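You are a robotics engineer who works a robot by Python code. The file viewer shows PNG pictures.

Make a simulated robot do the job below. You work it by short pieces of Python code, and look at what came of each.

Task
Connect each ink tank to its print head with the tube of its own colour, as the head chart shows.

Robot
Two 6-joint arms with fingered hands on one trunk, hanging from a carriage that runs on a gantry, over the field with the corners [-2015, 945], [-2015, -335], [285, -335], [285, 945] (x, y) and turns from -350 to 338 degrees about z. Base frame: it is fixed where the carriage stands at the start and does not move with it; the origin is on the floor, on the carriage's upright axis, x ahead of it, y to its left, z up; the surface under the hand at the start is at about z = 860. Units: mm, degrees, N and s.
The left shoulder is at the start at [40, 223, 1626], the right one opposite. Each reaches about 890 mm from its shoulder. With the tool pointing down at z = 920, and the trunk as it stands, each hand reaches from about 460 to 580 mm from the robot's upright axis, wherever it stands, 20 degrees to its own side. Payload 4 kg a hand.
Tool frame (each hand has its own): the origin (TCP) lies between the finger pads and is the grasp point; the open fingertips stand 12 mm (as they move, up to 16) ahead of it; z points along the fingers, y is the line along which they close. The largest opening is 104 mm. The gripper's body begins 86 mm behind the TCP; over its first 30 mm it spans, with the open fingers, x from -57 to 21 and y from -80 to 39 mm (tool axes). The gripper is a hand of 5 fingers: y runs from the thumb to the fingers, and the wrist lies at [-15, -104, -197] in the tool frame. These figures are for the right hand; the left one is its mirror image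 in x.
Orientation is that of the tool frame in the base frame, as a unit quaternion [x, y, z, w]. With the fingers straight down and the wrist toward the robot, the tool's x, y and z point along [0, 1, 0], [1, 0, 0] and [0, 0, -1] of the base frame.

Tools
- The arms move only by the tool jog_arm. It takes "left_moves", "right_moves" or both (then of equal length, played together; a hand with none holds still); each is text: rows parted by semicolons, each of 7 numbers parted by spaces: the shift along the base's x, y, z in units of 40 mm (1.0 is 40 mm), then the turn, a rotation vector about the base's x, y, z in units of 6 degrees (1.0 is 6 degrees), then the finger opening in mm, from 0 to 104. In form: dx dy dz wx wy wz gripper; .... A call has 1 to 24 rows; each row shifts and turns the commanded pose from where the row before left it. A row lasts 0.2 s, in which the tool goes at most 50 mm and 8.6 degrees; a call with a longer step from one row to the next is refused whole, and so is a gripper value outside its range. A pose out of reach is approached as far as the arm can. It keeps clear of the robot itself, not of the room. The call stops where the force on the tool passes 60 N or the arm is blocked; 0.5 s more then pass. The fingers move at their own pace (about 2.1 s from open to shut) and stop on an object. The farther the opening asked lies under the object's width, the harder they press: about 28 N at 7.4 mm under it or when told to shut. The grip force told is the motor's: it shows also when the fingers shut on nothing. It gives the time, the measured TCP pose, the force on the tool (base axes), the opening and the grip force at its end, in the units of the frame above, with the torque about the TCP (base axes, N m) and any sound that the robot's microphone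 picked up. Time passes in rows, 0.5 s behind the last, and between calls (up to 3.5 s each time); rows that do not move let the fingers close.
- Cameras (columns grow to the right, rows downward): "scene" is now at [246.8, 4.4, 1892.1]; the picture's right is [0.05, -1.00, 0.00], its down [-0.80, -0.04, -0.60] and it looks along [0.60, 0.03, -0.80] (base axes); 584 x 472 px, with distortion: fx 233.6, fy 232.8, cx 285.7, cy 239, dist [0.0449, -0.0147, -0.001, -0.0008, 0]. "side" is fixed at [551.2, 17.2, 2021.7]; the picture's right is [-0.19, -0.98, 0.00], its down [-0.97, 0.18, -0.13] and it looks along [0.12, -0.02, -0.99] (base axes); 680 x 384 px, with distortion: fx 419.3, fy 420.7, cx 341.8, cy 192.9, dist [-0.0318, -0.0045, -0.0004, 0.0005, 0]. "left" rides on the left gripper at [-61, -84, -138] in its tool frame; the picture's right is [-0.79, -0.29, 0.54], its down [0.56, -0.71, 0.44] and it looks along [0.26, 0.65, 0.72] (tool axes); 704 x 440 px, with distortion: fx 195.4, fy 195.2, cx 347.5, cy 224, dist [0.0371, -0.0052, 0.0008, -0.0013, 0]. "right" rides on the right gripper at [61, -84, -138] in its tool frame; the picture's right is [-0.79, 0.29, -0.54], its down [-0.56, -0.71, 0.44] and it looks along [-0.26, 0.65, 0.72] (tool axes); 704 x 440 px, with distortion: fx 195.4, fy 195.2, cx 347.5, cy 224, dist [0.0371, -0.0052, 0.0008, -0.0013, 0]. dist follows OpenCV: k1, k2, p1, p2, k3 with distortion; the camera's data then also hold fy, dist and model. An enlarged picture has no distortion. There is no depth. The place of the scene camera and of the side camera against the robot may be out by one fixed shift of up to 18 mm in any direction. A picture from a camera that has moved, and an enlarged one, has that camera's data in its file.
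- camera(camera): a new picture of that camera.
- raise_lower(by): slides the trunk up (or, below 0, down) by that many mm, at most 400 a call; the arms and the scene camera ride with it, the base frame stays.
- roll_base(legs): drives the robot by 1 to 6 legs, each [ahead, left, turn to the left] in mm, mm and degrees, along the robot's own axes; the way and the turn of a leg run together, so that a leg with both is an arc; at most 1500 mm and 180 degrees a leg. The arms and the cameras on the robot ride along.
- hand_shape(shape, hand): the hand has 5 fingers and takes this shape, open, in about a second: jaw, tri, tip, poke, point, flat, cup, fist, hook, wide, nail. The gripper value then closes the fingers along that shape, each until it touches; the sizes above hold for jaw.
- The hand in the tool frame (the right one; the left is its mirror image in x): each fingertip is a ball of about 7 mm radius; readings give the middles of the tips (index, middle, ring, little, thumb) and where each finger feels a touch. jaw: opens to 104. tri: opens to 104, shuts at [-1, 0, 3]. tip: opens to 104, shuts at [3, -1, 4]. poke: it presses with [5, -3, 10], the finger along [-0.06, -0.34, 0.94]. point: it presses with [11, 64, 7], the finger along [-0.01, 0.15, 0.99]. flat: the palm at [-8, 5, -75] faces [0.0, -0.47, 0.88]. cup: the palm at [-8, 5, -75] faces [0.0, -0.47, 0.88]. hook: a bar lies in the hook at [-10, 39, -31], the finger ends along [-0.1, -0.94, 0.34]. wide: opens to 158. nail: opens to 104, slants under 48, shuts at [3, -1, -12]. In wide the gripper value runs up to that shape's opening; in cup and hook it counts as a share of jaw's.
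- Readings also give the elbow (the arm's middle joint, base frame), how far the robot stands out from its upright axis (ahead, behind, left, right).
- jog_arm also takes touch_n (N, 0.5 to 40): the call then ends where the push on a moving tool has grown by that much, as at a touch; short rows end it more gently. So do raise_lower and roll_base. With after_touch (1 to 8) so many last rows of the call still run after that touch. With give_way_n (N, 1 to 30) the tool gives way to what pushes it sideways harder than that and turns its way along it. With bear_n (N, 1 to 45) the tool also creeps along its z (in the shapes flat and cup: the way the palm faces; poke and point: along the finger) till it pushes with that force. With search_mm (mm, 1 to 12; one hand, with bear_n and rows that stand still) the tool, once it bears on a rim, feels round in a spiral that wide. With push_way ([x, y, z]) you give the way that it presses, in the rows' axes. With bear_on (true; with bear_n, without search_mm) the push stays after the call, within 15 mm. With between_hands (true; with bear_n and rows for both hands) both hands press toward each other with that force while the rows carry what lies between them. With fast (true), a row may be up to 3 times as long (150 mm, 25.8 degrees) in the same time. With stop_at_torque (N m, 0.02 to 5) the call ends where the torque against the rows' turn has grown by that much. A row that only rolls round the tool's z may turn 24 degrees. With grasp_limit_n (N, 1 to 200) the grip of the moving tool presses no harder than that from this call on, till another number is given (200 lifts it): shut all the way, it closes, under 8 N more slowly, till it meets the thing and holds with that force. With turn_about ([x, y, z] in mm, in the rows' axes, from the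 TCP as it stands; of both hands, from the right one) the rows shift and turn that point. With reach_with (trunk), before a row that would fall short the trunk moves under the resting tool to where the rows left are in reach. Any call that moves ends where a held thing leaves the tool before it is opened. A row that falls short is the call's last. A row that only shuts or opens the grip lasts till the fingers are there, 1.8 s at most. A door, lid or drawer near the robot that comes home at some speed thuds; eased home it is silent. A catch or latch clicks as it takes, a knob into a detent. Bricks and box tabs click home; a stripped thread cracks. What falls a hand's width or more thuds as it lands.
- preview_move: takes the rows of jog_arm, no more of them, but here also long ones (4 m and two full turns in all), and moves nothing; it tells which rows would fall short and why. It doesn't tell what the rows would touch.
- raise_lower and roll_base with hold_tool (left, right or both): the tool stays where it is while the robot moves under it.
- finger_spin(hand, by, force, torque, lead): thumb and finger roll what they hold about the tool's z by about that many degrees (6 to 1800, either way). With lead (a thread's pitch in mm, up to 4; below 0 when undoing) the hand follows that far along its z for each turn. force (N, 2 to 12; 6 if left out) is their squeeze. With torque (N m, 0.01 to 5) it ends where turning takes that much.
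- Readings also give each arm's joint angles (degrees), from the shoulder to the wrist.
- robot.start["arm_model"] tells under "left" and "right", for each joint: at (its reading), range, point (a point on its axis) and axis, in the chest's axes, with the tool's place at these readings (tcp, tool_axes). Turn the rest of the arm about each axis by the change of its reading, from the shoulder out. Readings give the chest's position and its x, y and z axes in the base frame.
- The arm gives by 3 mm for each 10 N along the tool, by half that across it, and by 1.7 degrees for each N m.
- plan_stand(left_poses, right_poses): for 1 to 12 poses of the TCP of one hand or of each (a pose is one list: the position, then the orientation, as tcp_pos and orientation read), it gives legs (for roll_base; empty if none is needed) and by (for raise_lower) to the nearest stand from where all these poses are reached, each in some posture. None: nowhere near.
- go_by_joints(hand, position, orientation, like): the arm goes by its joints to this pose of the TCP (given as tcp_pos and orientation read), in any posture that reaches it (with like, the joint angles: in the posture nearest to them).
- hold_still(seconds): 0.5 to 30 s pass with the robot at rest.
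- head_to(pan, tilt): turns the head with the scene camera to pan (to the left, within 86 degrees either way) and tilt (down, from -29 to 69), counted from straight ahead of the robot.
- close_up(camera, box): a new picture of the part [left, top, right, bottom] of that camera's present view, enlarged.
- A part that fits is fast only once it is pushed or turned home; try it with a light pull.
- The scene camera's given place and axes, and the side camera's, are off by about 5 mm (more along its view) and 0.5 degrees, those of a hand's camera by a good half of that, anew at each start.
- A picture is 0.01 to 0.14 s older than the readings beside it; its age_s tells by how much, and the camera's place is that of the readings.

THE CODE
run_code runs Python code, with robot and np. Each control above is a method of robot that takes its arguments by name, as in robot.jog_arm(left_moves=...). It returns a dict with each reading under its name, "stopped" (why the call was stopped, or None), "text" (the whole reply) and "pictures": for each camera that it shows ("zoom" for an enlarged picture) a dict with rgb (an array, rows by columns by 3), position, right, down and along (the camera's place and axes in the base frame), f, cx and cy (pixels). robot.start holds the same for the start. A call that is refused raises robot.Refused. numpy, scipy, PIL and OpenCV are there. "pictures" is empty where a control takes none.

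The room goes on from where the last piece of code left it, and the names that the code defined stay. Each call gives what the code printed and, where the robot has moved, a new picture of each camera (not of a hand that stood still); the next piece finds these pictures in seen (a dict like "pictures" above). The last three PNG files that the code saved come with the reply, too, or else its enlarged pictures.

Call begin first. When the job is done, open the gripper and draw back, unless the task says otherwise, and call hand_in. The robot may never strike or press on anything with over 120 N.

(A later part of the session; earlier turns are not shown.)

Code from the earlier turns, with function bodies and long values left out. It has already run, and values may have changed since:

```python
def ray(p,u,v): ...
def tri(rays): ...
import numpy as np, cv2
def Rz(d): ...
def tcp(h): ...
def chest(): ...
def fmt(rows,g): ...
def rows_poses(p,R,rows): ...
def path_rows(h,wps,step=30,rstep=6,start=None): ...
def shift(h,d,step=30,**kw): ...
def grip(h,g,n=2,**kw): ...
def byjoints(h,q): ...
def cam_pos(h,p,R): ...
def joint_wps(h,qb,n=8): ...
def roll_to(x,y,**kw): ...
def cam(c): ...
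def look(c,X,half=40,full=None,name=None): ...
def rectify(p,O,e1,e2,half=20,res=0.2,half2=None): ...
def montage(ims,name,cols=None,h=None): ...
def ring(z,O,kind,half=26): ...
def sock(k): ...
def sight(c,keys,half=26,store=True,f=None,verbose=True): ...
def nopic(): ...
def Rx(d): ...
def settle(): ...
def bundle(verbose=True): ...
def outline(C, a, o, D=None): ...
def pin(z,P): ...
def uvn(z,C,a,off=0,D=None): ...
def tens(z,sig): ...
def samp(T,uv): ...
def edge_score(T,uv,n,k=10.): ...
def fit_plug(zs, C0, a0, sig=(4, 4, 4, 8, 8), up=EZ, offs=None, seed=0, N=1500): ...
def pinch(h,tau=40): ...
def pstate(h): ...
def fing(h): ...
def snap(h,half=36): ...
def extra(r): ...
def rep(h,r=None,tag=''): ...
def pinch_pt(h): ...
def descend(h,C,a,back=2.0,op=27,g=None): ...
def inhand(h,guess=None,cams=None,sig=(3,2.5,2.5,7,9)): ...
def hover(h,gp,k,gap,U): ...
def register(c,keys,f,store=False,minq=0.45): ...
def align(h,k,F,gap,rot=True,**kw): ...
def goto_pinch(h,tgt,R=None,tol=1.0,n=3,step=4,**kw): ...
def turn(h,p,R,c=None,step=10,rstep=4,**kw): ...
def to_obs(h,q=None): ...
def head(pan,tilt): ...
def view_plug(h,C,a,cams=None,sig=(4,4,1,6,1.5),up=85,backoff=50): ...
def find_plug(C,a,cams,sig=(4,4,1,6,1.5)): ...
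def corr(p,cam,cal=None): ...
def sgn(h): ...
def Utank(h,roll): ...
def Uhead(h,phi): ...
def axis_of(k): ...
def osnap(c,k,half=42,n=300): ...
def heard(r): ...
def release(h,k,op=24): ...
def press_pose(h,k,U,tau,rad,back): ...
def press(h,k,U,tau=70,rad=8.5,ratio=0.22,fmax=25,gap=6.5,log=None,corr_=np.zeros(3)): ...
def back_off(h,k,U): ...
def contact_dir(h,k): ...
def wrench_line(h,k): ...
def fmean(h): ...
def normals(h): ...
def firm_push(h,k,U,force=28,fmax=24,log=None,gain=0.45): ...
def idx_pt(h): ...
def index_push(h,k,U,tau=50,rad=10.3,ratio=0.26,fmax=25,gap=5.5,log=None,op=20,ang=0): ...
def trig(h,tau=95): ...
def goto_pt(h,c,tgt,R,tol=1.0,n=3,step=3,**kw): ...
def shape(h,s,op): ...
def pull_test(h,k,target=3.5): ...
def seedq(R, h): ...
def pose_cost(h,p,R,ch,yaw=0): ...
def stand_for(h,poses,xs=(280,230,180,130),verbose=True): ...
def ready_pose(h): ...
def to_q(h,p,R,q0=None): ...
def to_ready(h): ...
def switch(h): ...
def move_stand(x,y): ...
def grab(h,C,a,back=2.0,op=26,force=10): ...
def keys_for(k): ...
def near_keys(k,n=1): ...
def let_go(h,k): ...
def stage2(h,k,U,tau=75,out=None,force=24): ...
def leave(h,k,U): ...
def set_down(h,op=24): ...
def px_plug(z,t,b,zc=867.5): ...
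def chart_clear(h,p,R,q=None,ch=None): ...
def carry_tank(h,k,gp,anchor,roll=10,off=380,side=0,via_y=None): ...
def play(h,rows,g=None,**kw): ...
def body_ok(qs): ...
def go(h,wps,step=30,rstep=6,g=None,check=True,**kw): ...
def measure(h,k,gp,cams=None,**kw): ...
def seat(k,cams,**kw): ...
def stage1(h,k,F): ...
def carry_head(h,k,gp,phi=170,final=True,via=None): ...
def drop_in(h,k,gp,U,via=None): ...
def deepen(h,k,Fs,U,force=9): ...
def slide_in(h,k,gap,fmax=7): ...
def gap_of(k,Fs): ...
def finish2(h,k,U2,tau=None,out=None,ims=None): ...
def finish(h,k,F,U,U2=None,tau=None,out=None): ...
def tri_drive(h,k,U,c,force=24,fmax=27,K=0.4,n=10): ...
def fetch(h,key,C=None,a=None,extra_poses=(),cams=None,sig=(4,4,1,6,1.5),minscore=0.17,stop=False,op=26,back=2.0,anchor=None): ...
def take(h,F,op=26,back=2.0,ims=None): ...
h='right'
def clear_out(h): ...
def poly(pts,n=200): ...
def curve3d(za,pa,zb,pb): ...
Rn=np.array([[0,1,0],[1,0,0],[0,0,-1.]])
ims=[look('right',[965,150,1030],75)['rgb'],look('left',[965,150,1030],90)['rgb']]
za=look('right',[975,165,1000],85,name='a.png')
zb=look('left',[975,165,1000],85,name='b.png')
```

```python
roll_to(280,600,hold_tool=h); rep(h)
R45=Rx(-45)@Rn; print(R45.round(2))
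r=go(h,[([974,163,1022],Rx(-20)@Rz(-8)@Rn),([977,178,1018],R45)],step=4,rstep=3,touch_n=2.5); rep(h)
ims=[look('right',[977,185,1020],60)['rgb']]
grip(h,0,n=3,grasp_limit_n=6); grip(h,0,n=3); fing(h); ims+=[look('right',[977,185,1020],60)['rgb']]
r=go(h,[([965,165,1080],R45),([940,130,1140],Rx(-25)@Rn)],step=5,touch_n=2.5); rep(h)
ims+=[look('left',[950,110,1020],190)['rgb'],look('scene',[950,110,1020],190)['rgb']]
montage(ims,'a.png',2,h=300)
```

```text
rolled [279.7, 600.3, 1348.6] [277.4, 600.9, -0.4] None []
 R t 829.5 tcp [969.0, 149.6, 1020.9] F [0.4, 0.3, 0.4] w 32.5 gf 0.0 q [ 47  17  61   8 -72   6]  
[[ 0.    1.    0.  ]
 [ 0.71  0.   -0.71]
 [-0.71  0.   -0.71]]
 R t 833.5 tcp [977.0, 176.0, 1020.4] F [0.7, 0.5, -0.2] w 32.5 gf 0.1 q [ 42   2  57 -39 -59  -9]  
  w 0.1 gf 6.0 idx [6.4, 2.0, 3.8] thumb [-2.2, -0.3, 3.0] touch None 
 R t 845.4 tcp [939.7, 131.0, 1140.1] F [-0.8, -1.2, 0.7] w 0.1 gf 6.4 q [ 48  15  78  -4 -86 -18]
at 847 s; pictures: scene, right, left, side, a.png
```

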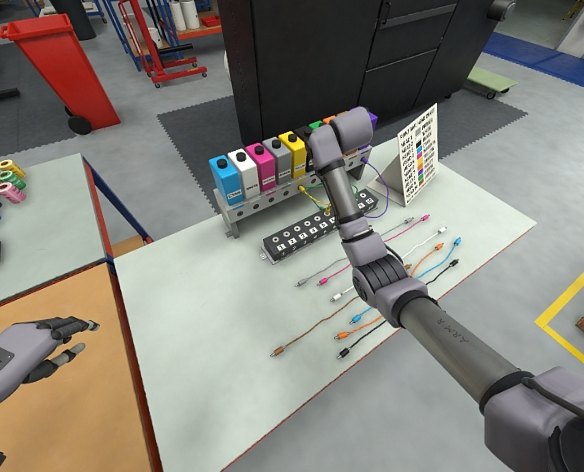

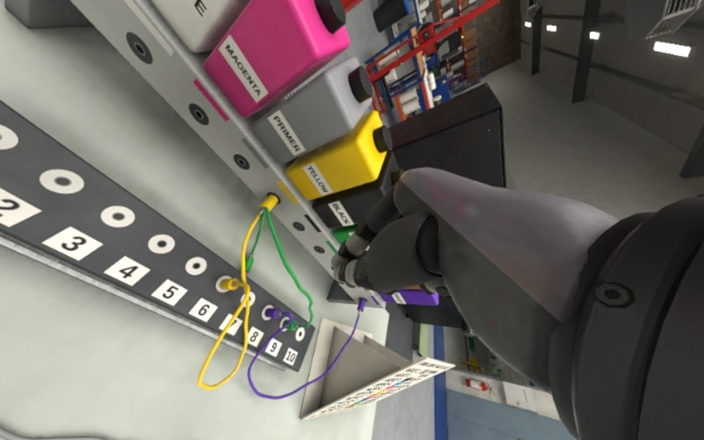

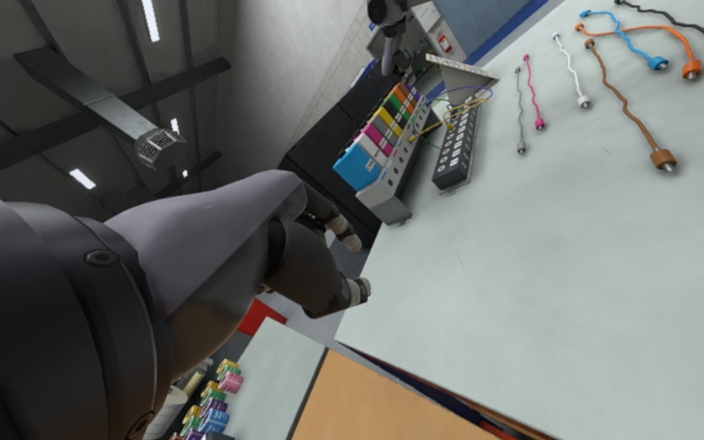

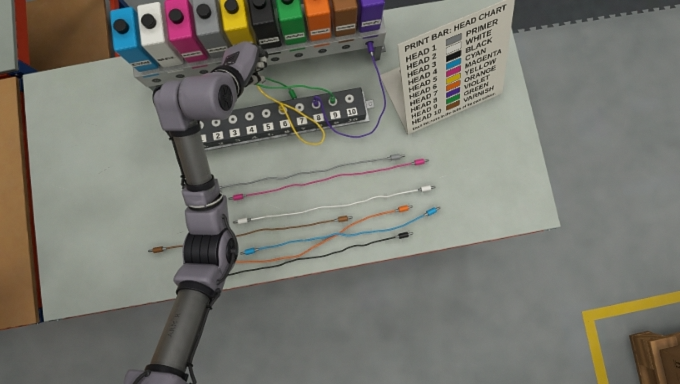

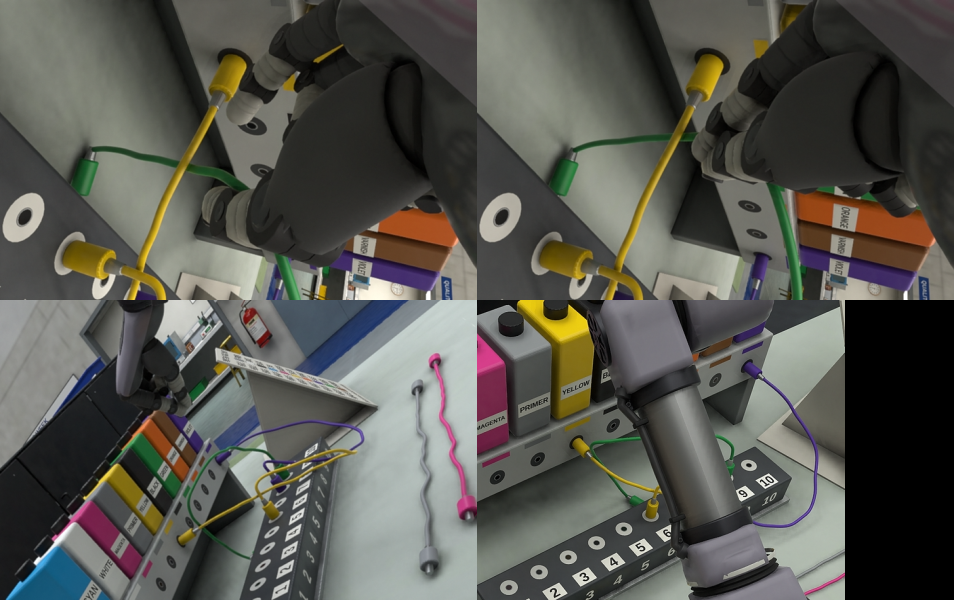

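```python
grip(h,30,n=3)
go(h,[([900,260,1130],Rn)],step=20)
za=look('side',[975,70,950],110,name='a.png'); zb=look('right',[975,70,950],110,name='b.png'); zc=look('left',[975,70,950],110,name='c.png')
```

```text
at 853 s; pictures: scene, right, side, a.png, b.png, c.png
```

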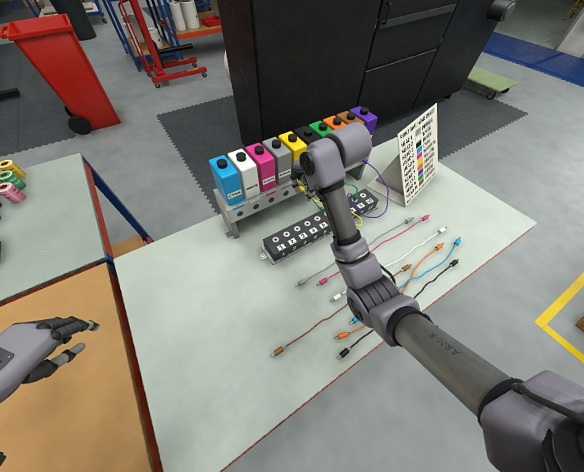

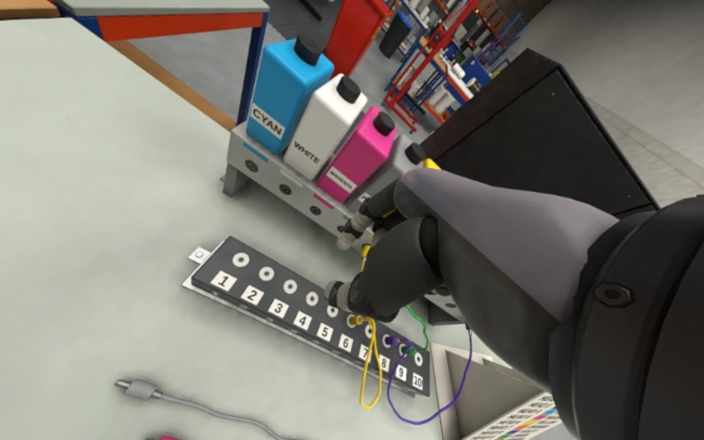

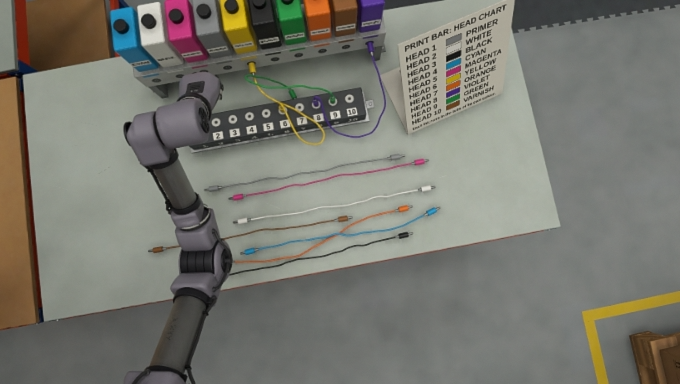

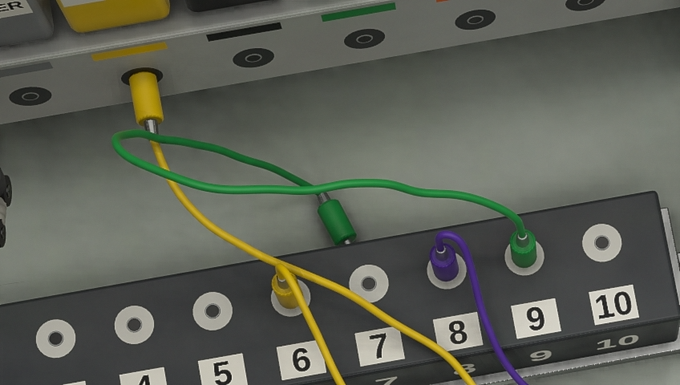

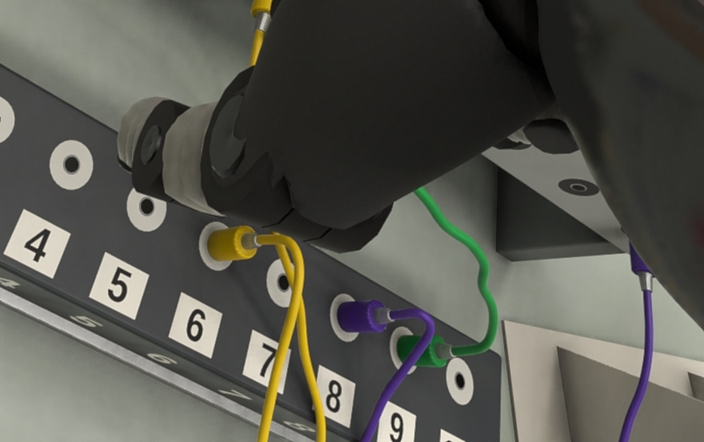

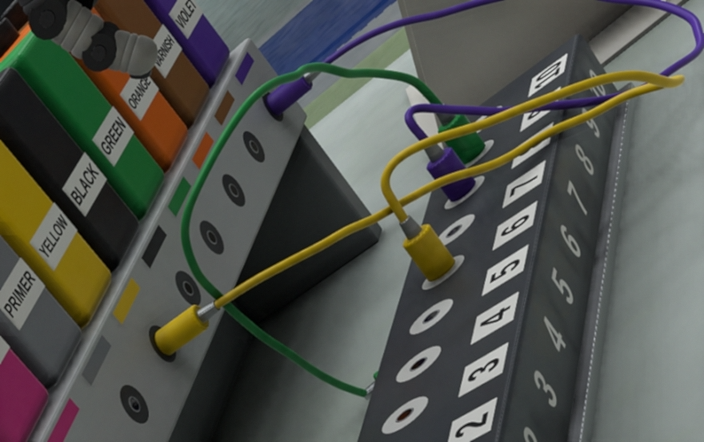

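```python
curve3d(za,[(500,209),(440,195),(380,184),(320,189),(260,190),(210,187),(165,173),(130,156),(116,141),(130,133),(170,139),(215,149),(270,168),(310,187)],zc,[(440,112),(420,88),(395,76),(350,73),(315,66),(290,75),(255,98),(225,135),(200,185),(186,225),(192,265),(215,297),(255,330),(300,362),(340,386),(362,393)]); nopic()
```

```text
(500, 209) [([938.0, -15.0, 982.0], 0.1)]
(440, 195) [([943.0, 16.0, 1005.0], 0.16)]
(380, 184) [([946.0, 46.0, 1028.0], 0.23)]
(320, 189) [([945.0, 77.0, 1038.0], 0.26), ([1014.0, 87.0, 869.0], 0.99)]
(260, 190) [([946.0, 107.0, 1047.0], 0.3), ([1007.0, 120.0, 899.0], 0.94)]
(210, 187) [([950.0, 131.0, 1052.0], 0.35), ([1002.0, 146.0, 927.0], 0.88)]
(165, 173) [([962.0, 153.0, 1051.0], 0.43), ([1001.0, 165.0, 962.0], 0.8)]
(130, 156) [([978.0, 171.0, 1043.0], 0.52), ([1000.0, 178.0, 993.0], 0.71)]
(116, 141) [([998.0, 180.0, 1018.0], 0.64)]
(130, 133) [([1002.0, 173.0, 1016.0], 0.64)]
(170, 139) [([984.0, 149.0, 1041.0], 0.51), ([1010.0, 157.0, 985.0], 0.72)]
(215, 149) [([972.0, 126.0, 1046.0], 0.42), ([1014.0, 137.0, 951.0], 0.8)]
(270, 168) [([957.0, 100.0, 1046.0], 0.34), ([1016.0, 111.0, 908.0], 0.9)]
(310, 187) [([946.0, 82.0, 1040.0], 0.27), ([1014.0, 92.0, 875.0], 0.97)]
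at 853 s; pictures: n.png
```

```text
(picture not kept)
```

```python
Ra=Rz(-22)@Rn
grip(h,50,n=3)
go(h,[([958,148,1115],Ra)],step=20)
r=go(h,[([958,148,1028],Ra)],step=8,touch_n=3); rep(h)
grip(h,0,n=3,grasp_limit_n=4); grip(h,0,n=4); fing(h); ims=[look('left',[965,160,1030],90)['rgb']]
for P in ([965,190,1030],[960,225,1035],[950,260,1045]):
    r=go(h,[(P,Ra)],step=5,touch_n=4); rep(h); ims+=[look('left',[970,170,980],150)['rgb']]
    if r['stopped']: break
montage(ims,'a.png',2,h=300)
```

```text
R t 859.7 tcp [957.9, 148.6, 1027.4] F [0.3, -0.8, 0.2] w 48.6 gf 0.0 q [ 45  16  65   3 -75  14]  
  w 0.2 gf 4.0 idx [5.7, 1.7, 3.6] thumb [-2.6, -5.5, 3.2] touch None 
 R t 867.8 tcp [966.2, 189.2, 1029.1] F [-0.2, -1.4, -0.5] w 0.2 gf 4.1 q [ 45  11  66  -2 -76  16]  
 R t 869.7 tcp [962.5, 207.7, 1032.0] F [-0.3, -4.0, -0.7] w 0.2 gf 4.3 q [ 44   9  69  -4 -78  17] touch row 6
at 870 s; pictures: scene, right, side, a.png
```

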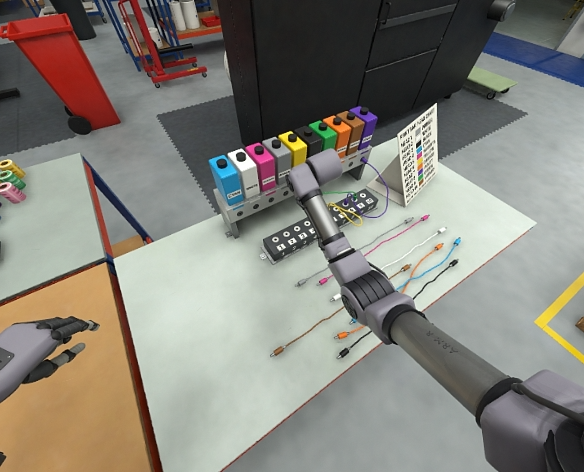

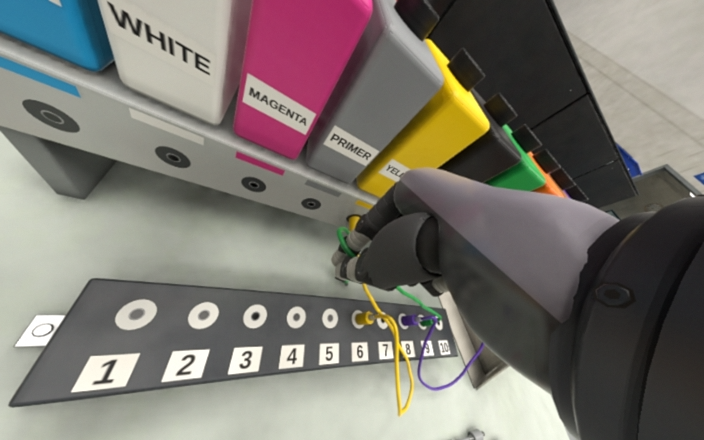

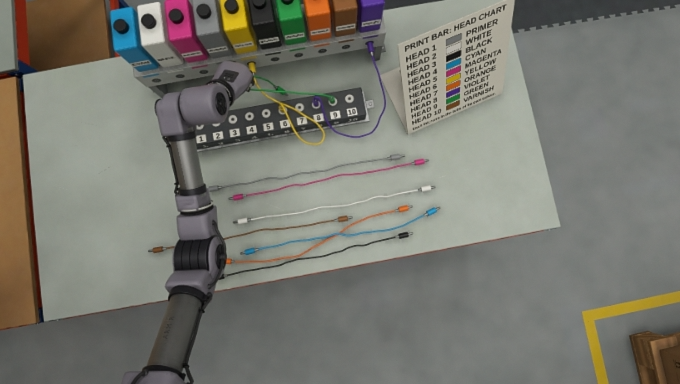

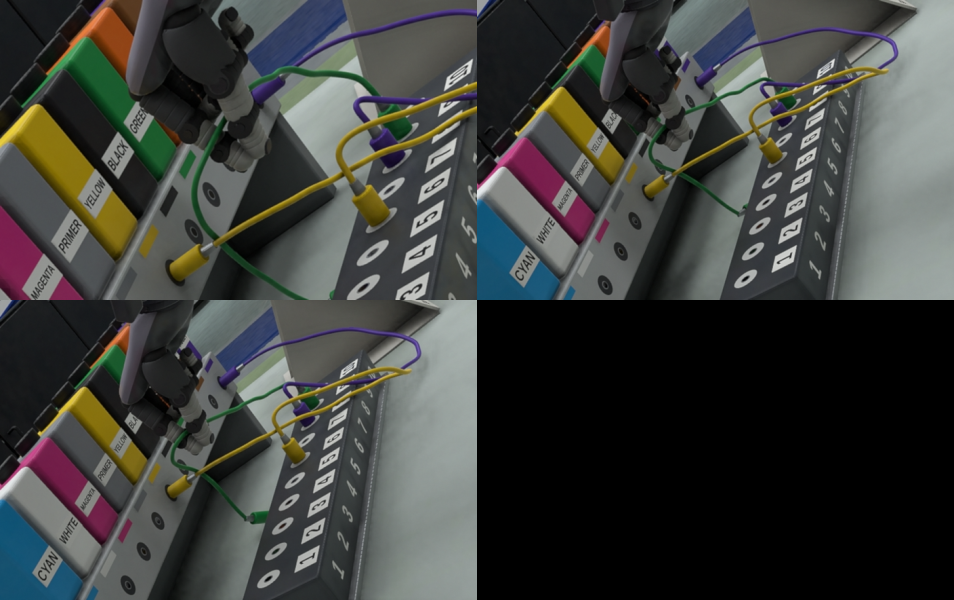

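```python
import time, inspect
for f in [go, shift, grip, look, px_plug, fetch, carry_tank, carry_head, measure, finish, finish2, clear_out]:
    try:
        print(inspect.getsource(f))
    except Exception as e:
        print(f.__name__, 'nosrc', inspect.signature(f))
print(tcp('right'), chest())
```

```text
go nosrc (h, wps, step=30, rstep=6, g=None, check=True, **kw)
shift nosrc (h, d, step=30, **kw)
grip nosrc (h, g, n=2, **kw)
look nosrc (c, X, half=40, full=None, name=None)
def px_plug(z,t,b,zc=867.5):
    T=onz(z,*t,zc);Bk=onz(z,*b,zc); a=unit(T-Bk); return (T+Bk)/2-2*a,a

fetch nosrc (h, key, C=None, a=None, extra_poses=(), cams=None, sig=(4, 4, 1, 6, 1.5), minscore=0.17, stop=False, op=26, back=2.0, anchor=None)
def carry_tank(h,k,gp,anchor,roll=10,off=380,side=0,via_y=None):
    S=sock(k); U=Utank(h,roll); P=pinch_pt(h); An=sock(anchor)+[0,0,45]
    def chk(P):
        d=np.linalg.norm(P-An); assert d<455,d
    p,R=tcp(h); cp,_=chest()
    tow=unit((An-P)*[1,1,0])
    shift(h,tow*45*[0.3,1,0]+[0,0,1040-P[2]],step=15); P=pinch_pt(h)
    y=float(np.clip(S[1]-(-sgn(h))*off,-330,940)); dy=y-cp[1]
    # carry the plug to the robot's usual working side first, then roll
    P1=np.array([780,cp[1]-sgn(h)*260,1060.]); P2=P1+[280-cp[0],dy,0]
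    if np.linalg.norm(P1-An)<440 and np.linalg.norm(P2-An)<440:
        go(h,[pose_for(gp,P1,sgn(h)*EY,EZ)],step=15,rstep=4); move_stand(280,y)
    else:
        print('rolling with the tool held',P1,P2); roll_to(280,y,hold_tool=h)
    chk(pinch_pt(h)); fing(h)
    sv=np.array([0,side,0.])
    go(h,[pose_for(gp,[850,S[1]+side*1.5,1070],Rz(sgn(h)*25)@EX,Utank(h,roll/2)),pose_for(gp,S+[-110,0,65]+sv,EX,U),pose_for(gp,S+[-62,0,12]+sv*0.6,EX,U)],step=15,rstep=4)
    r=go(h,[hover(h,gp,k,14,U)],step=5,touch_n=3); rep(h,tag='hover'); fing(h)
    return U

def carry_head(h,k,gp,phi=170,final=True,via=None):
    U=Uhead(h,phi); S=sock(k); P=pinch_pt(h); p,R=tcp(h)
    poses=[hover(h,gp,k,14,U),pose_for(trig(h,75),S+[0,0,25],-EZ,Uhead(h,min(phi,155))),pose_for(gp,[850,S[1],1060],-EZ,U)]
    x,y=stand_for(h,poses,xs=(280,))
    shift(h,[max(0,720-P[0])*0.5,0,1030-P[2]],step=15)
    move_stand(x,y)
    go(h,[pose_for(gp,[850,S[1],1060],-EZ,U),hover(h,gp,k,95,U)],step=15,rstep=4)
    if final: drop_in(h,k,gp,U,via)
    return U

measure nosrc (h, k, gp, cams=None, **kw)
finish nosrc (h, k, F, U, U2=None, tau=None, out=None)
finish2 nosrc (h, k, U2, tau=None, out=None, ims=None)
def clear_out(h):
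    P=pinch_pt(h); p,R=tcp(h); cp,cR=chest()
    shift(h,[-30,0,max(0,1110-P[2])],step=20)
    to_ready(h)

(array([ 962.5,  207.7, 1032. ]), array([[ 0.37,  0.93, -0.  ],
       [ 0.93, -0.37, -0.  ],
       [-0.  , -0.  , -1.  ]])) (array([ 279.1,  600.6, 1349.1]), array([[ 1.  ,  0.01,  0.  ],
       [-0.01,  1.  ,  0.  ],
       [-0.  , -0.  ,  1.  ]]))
at 870 s; pictures: none, as the robot has not moved
```

```python
z=look('side',[900,100,900],260,name='a')
z2=look('scene',[900,100,950],260,name='b')
z3=look('left',[950,130,950],200,name='c')
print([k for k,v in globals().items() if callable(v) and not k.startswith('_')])
```

```text
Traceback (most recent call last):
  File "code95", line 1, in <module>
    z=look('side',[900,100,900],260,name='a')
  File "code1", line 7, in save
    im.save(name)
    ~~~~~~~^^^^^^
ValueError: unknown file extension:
at 870 s; pictures: 1539_zoom.png
```

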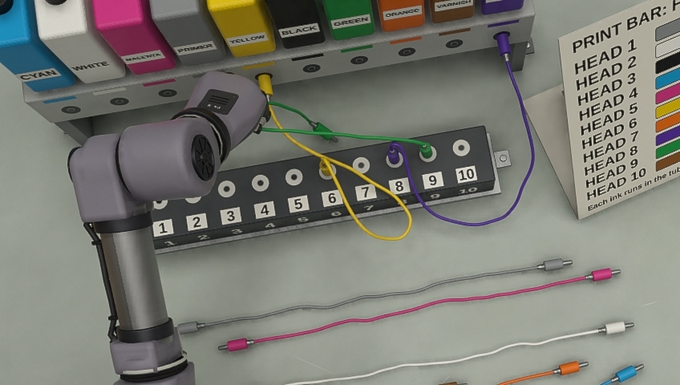

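```python
z2=look('scene',[950,130,950],160,name='b.png')
z3=look('left',[950,130,950],160,name='c.png')
z4=cam('right'); 
from PIL import Image
Image.fromarray(z4['rgb']).save('d.png')
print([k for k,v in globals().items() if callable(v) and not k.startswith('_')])
```

```text
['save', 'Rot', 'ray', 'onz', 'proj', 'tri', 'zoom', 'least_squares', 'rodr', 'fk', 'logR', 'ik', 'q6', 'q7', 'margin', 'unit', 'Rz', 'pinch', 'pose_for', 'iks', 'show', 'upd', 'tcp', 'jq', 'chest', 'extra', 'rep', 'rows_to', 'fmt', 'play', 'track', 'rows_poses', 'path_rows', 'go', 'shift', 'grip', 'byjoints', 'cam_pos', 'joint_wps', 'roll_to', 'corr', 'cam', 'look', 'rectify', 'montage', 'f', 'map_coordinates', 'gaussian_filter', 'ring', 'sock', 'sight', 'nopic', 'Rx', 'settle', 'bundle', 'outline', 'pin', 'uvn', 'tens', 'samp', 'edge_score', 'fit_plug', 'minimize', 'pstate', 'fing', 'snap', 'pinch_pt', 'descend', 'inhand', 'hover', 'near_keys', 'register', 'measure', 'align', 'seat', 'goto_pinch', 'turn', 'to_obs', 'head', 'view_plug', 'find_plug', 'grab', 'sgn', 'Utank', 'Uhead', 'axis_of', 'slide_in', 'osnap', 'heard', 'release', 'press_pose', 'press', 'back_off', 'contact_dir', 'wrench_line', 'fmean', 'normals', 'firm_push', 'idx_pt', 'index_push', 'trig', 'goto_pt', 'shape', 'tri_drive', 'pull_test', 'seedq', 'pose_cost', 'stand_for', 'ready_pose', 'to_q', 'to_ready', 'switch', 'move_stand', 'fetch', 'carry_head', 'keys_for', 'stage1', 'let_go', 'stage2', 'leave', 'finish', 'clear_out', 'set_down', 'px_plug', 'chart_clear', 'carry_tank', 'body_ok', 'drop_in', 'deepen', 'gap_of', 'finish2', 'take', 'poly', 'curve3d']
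at 870 s; pictures: b.png, c.png, d.png
```

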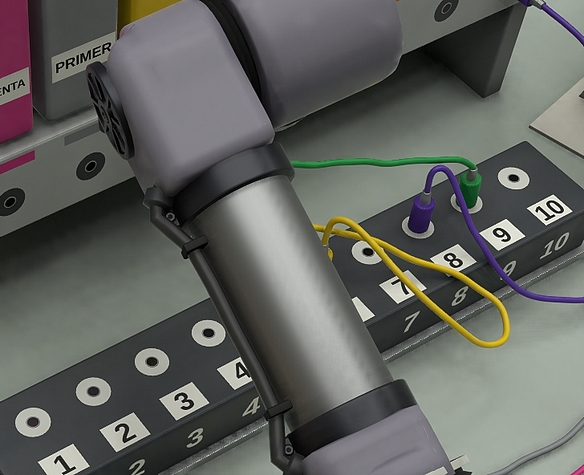

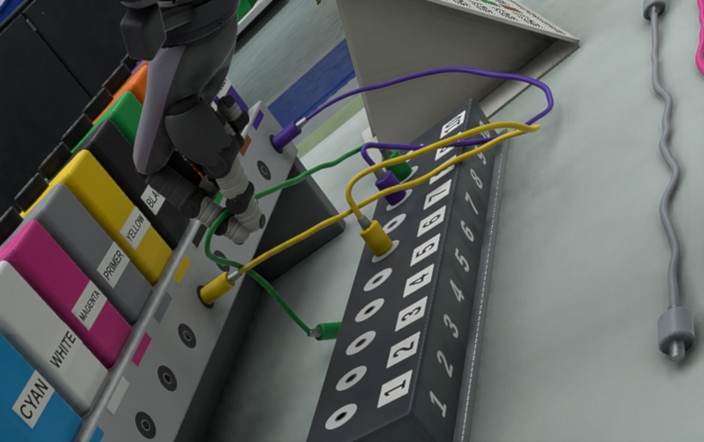

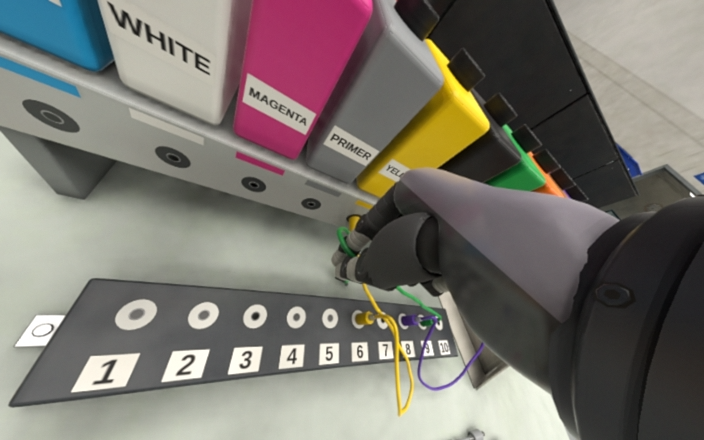

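```python
h='right'
p,R=tcp(h)
r=go(h,[(np.array([958,190,1042.]),R)],step=6,touch_n=4); rep(h,tag='a')
r=go(h,[(np.array([950,165,1095.]),R),(np.array([945,130,1135.]),R)],step=8,touch_n=4); rep(h,tag='b')
z=look('side',[900,100,950],220,name='a.png')
z3=look('left',[950,100,1000],200,name='c.png')
```

```text
a R t 871.0 tcp [958.7, 192.5, 1043.0] F [0.0, -1.4, -0.1] w 0.2 gf 3.3 q [ 44  12  70  -2 -79  16]  
b R t 876.2 tcp [945.5, 128.2, 1134.3] F [0.1, -1.4, -1.1] w 0.2 gf 3.8 q [ 52  20  72   7 -89  12]
at 876 s; pictures: scene, right, side, a.png, c.png
```

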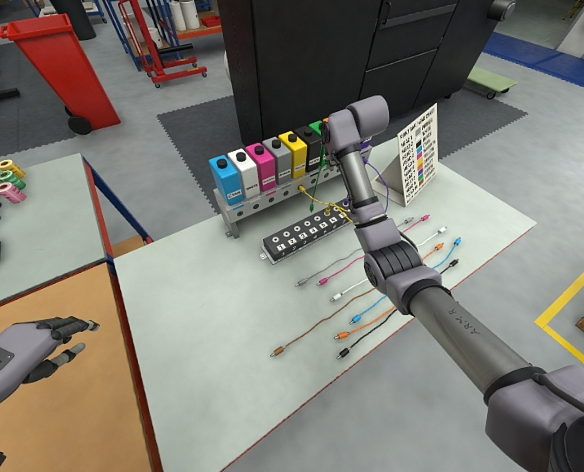

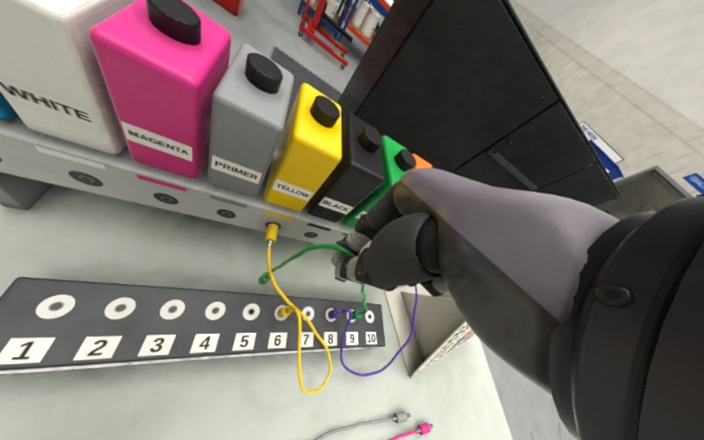

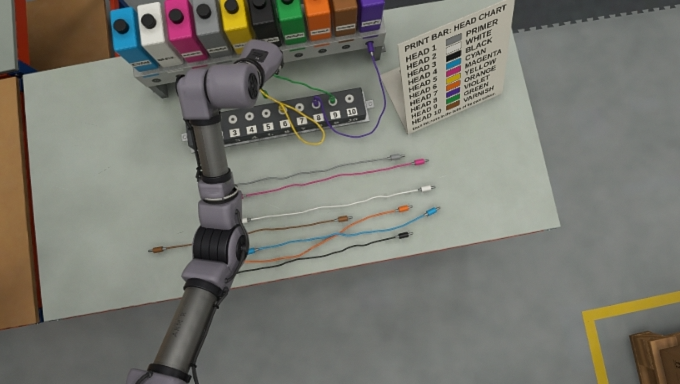

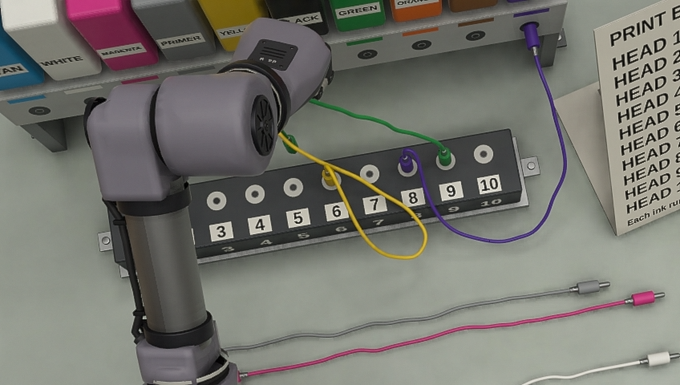

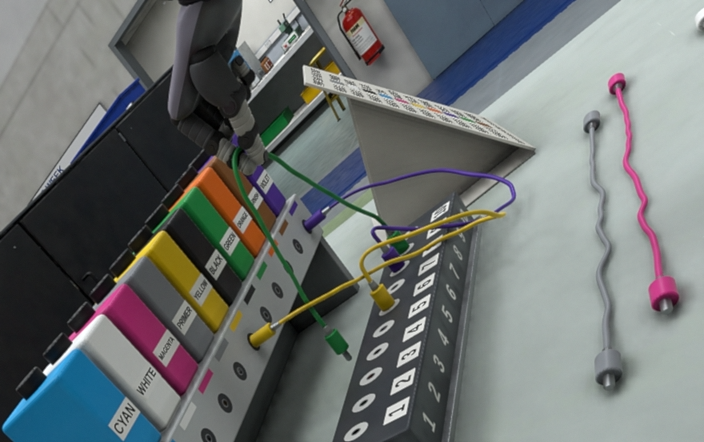

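```python
p,R=tcp(h)
r=go(h,[(np.array([942,80,1175.]),R),(np.array([935,25,1197.]),R)],step=8,touch_n=3); rep(h,tag='b')
z=look('side',[900,60,950],220,name='a.png')
z3=look('left',[930,60,1030],200,name='c.png')
nopic()
```

```text
b R t 880.2 tcp [939.1, 73.9, 1177.6] F [0.6, -2.5, -4.3] w 0.2 gf 4.0 q [ 58  26  66  11 -89   7] touch row 10
at 881 s; pictures: scene, right, side, a.png, c.png, n.png
```

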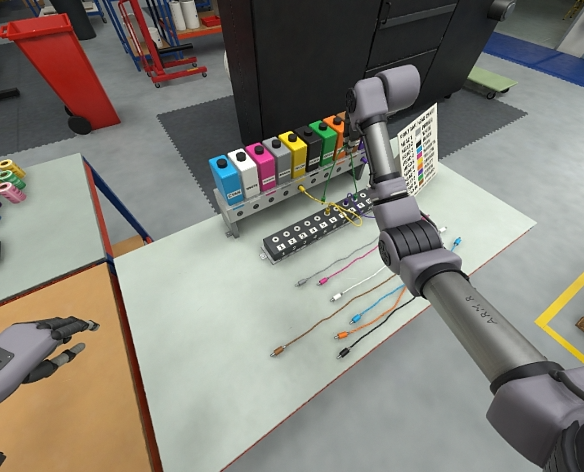

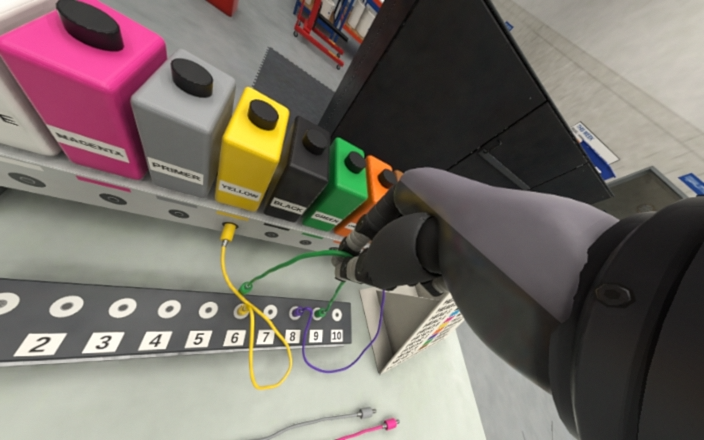

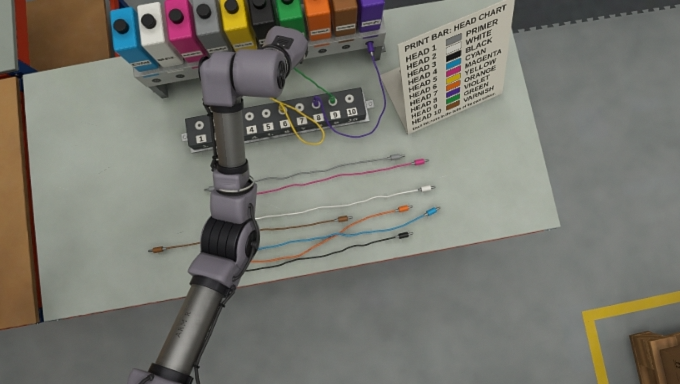

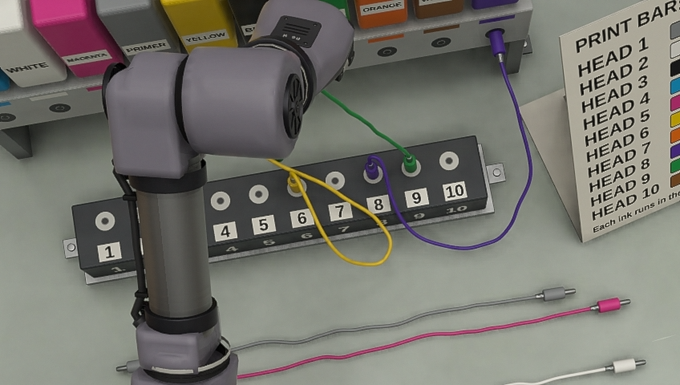

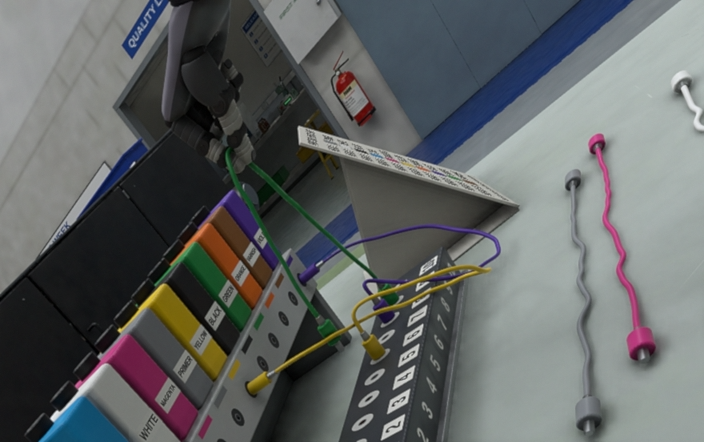

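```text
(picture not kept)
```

```python
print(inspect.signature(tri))
zr=seen['right']; zs=seen['scene']; zd=seen['side']
try:
    print('plug',tri([(z3,328,333),(zr,247,288),(zs,324,199)]))
    print('yellow loop front',tri([(z3,487,270),(zr,267,388),(z,368,264)]))
    print('violet front',tri([(z3,497,240),(z,470,247),(zr,330,372)]))
except Exception as e: print(e)
p,R=tcp(h)
r=go(h,[(p+[0,-14,-4],R)],step=6); rep(h,tag='b'); nopic()
```

```text
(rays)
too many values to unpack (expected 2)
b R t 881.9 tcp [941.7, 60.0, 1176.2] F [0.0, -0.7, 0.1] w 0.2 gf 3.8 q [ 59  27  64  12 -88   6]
at 882 s; pictures: scene, right, side, n.png
```

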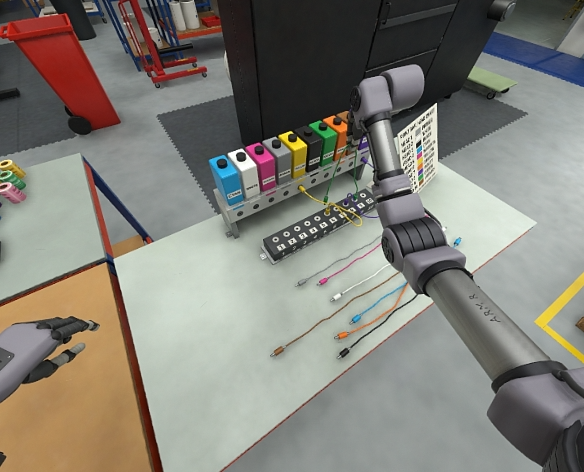

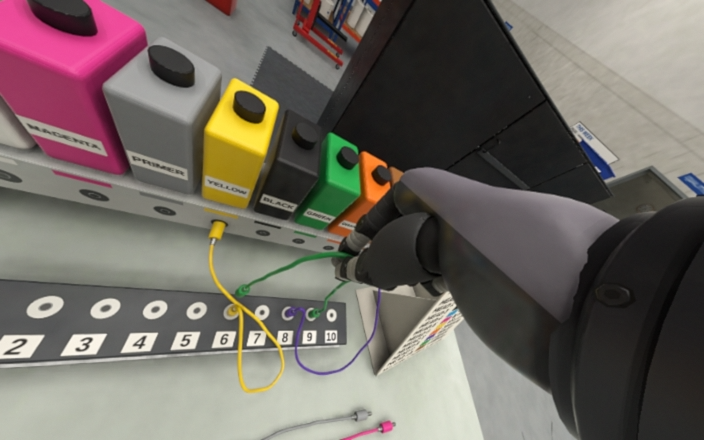

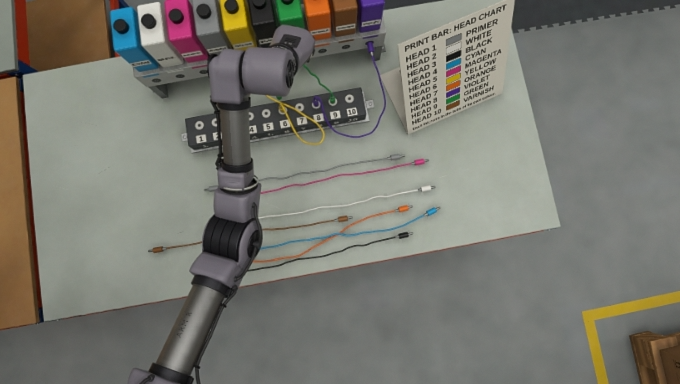

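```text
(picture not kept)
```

```python
def T3(*a): return tri([ray(*x) for x in a])
print('plug',T3((z3,328,333),(zr,247,288),(zs,324,199)))
print('yellow loop front',T3((z3,487,270),(zr,267,388),(z,368,264)))
print('violet front',T3((z3,497,240),(z,470,247),(zr,330,372)))
print('yellow arch',T3((z3,356,312),(z,299,175)))
```

```text
plug (array([957.18, 115.25, 979.97]), [6.92, 8.27, 12.88])
yellow loop front (array([826.4 ,  47.92, 905.93]), [0.12, 4.14, 4.09])
violet front (array([830.93, -77.11, 885.45]), [2.61, 3.42, 4.45])
yellow arch (array([928.65, 102.43, 969.73]), [0.59, 0.59])
at 882 s; pictures: none, as the robot has not moved
```

```python
p,R=tcp(h)
A9=np.array([934,-27,960.])
W=[[930,0,1185],[865,0,1175],[805,20,1140],[790,60,1112]]
print([np.linalg.norm(np.array(w)-A9).round() for w in W])
r=go(h,[(np.array(w,float),R) for w in W],step=8,touch_n=3); rep(h,tag='b')
z=look('side',[850,60,900],220,name='a.png')
z3=look('left',[850,80,990],200,name='c.png')
```

```text
[np.float64(227.0), np.float64(227.0), np.float64(226.0), np.float64(227.0)]
b R t 894.5 tcp [788.7, 61.2, 1109.8] F [-0.4, 0.1, 0.6] w 0.2 gf 4.2 q [ 16  55 108  40 -84  34]
at 895 s; pictures: scene, right, side, a.png, c.png
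```

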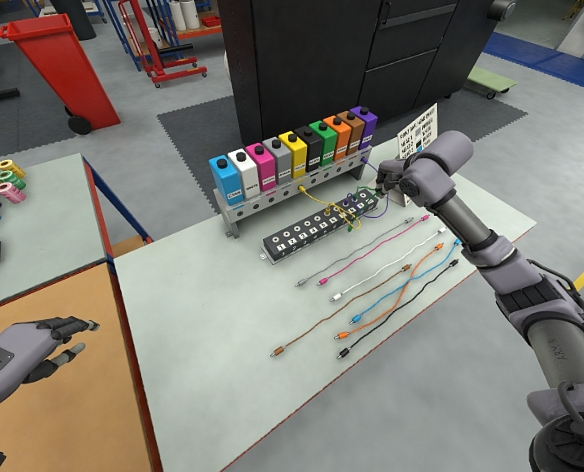

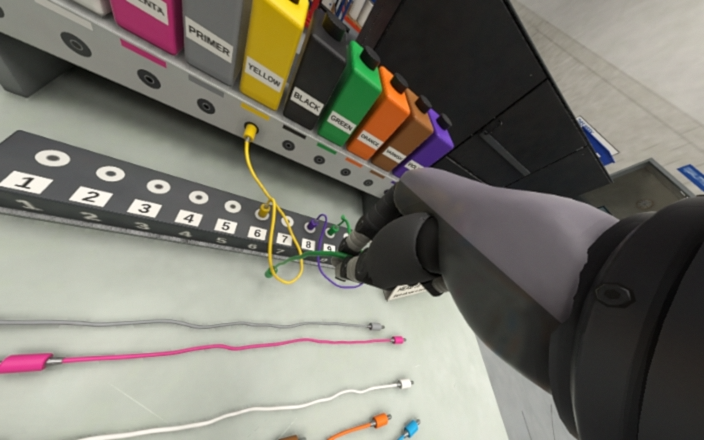

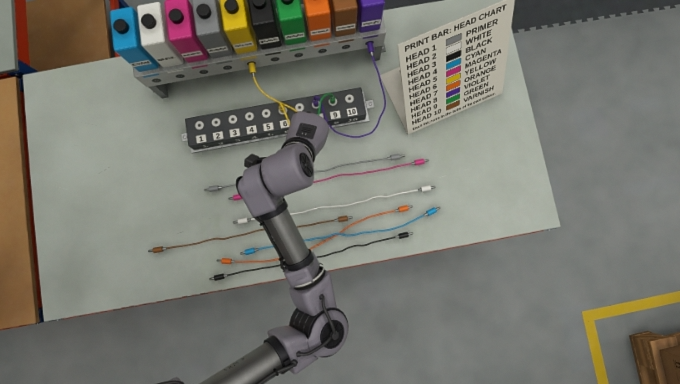

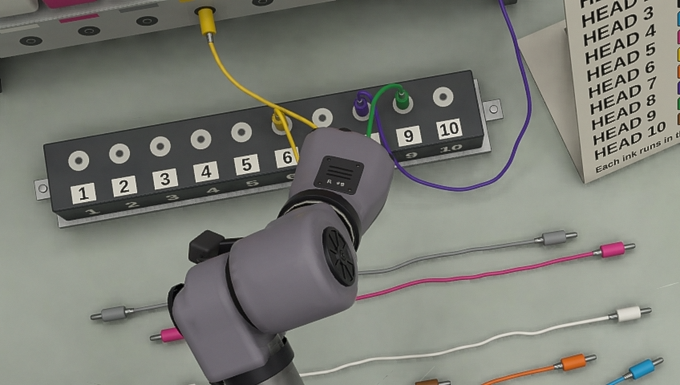

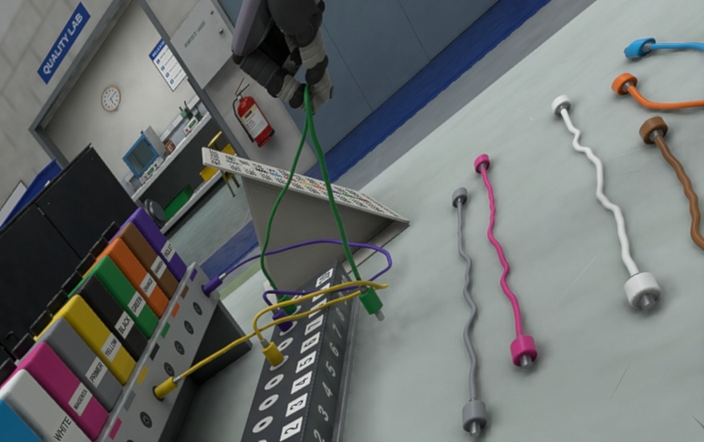

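```python
z3=look('left',[825,100,925],60,name='c.png')
z4=look('right',[825,100,925],60,name='d.png')
z5=look('scene',[825,100,925],80,name='e.png')
```

```text
at 895 s; pictures: c.png, d.png, e.png
```

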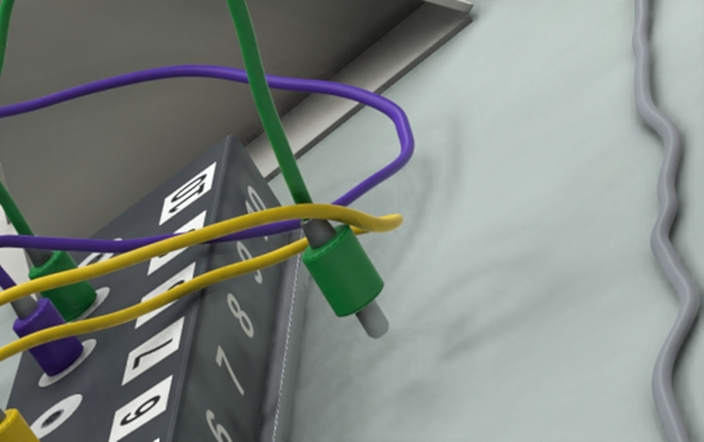

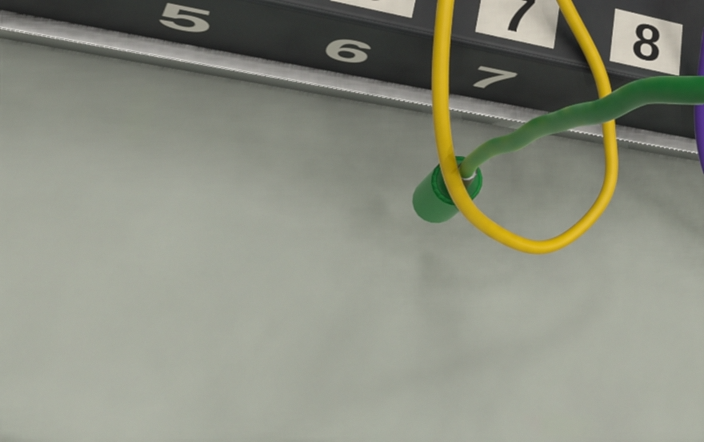

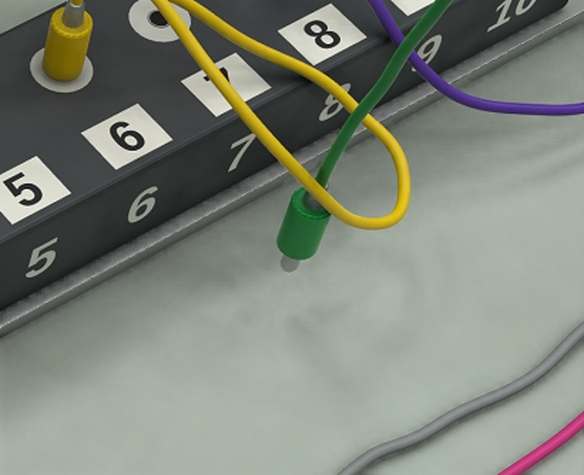

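```python
p,R=tcp(h)
W=[[800,35,1138],[828,10,1168]]
print([np.linalg.norm(np.array(w)-A9).round() for w in W])
r=go(h,[(np.array(w,float),R) for w in W],step=7,touch_n=3); rep(h,tag='b')
z3=look('left',[835,70,945],80,name='c.png')
z4=look('right',[835,70,945],80,name='d.png')
z5=look('scene',[835,70,945],100,name='e.png')
```

```text
[np.float64(231.0), np.float64(236.0)]
b R t 899.3 tcp [829.6, 9.3, 1167.9] F [1.4, -0.4, -0.8] w 0.2 gf 4.3 q [ 37  48  90  36 -92  17]
at 900 s; pictures: scene, right, side, c.png, d.png, e.png
```

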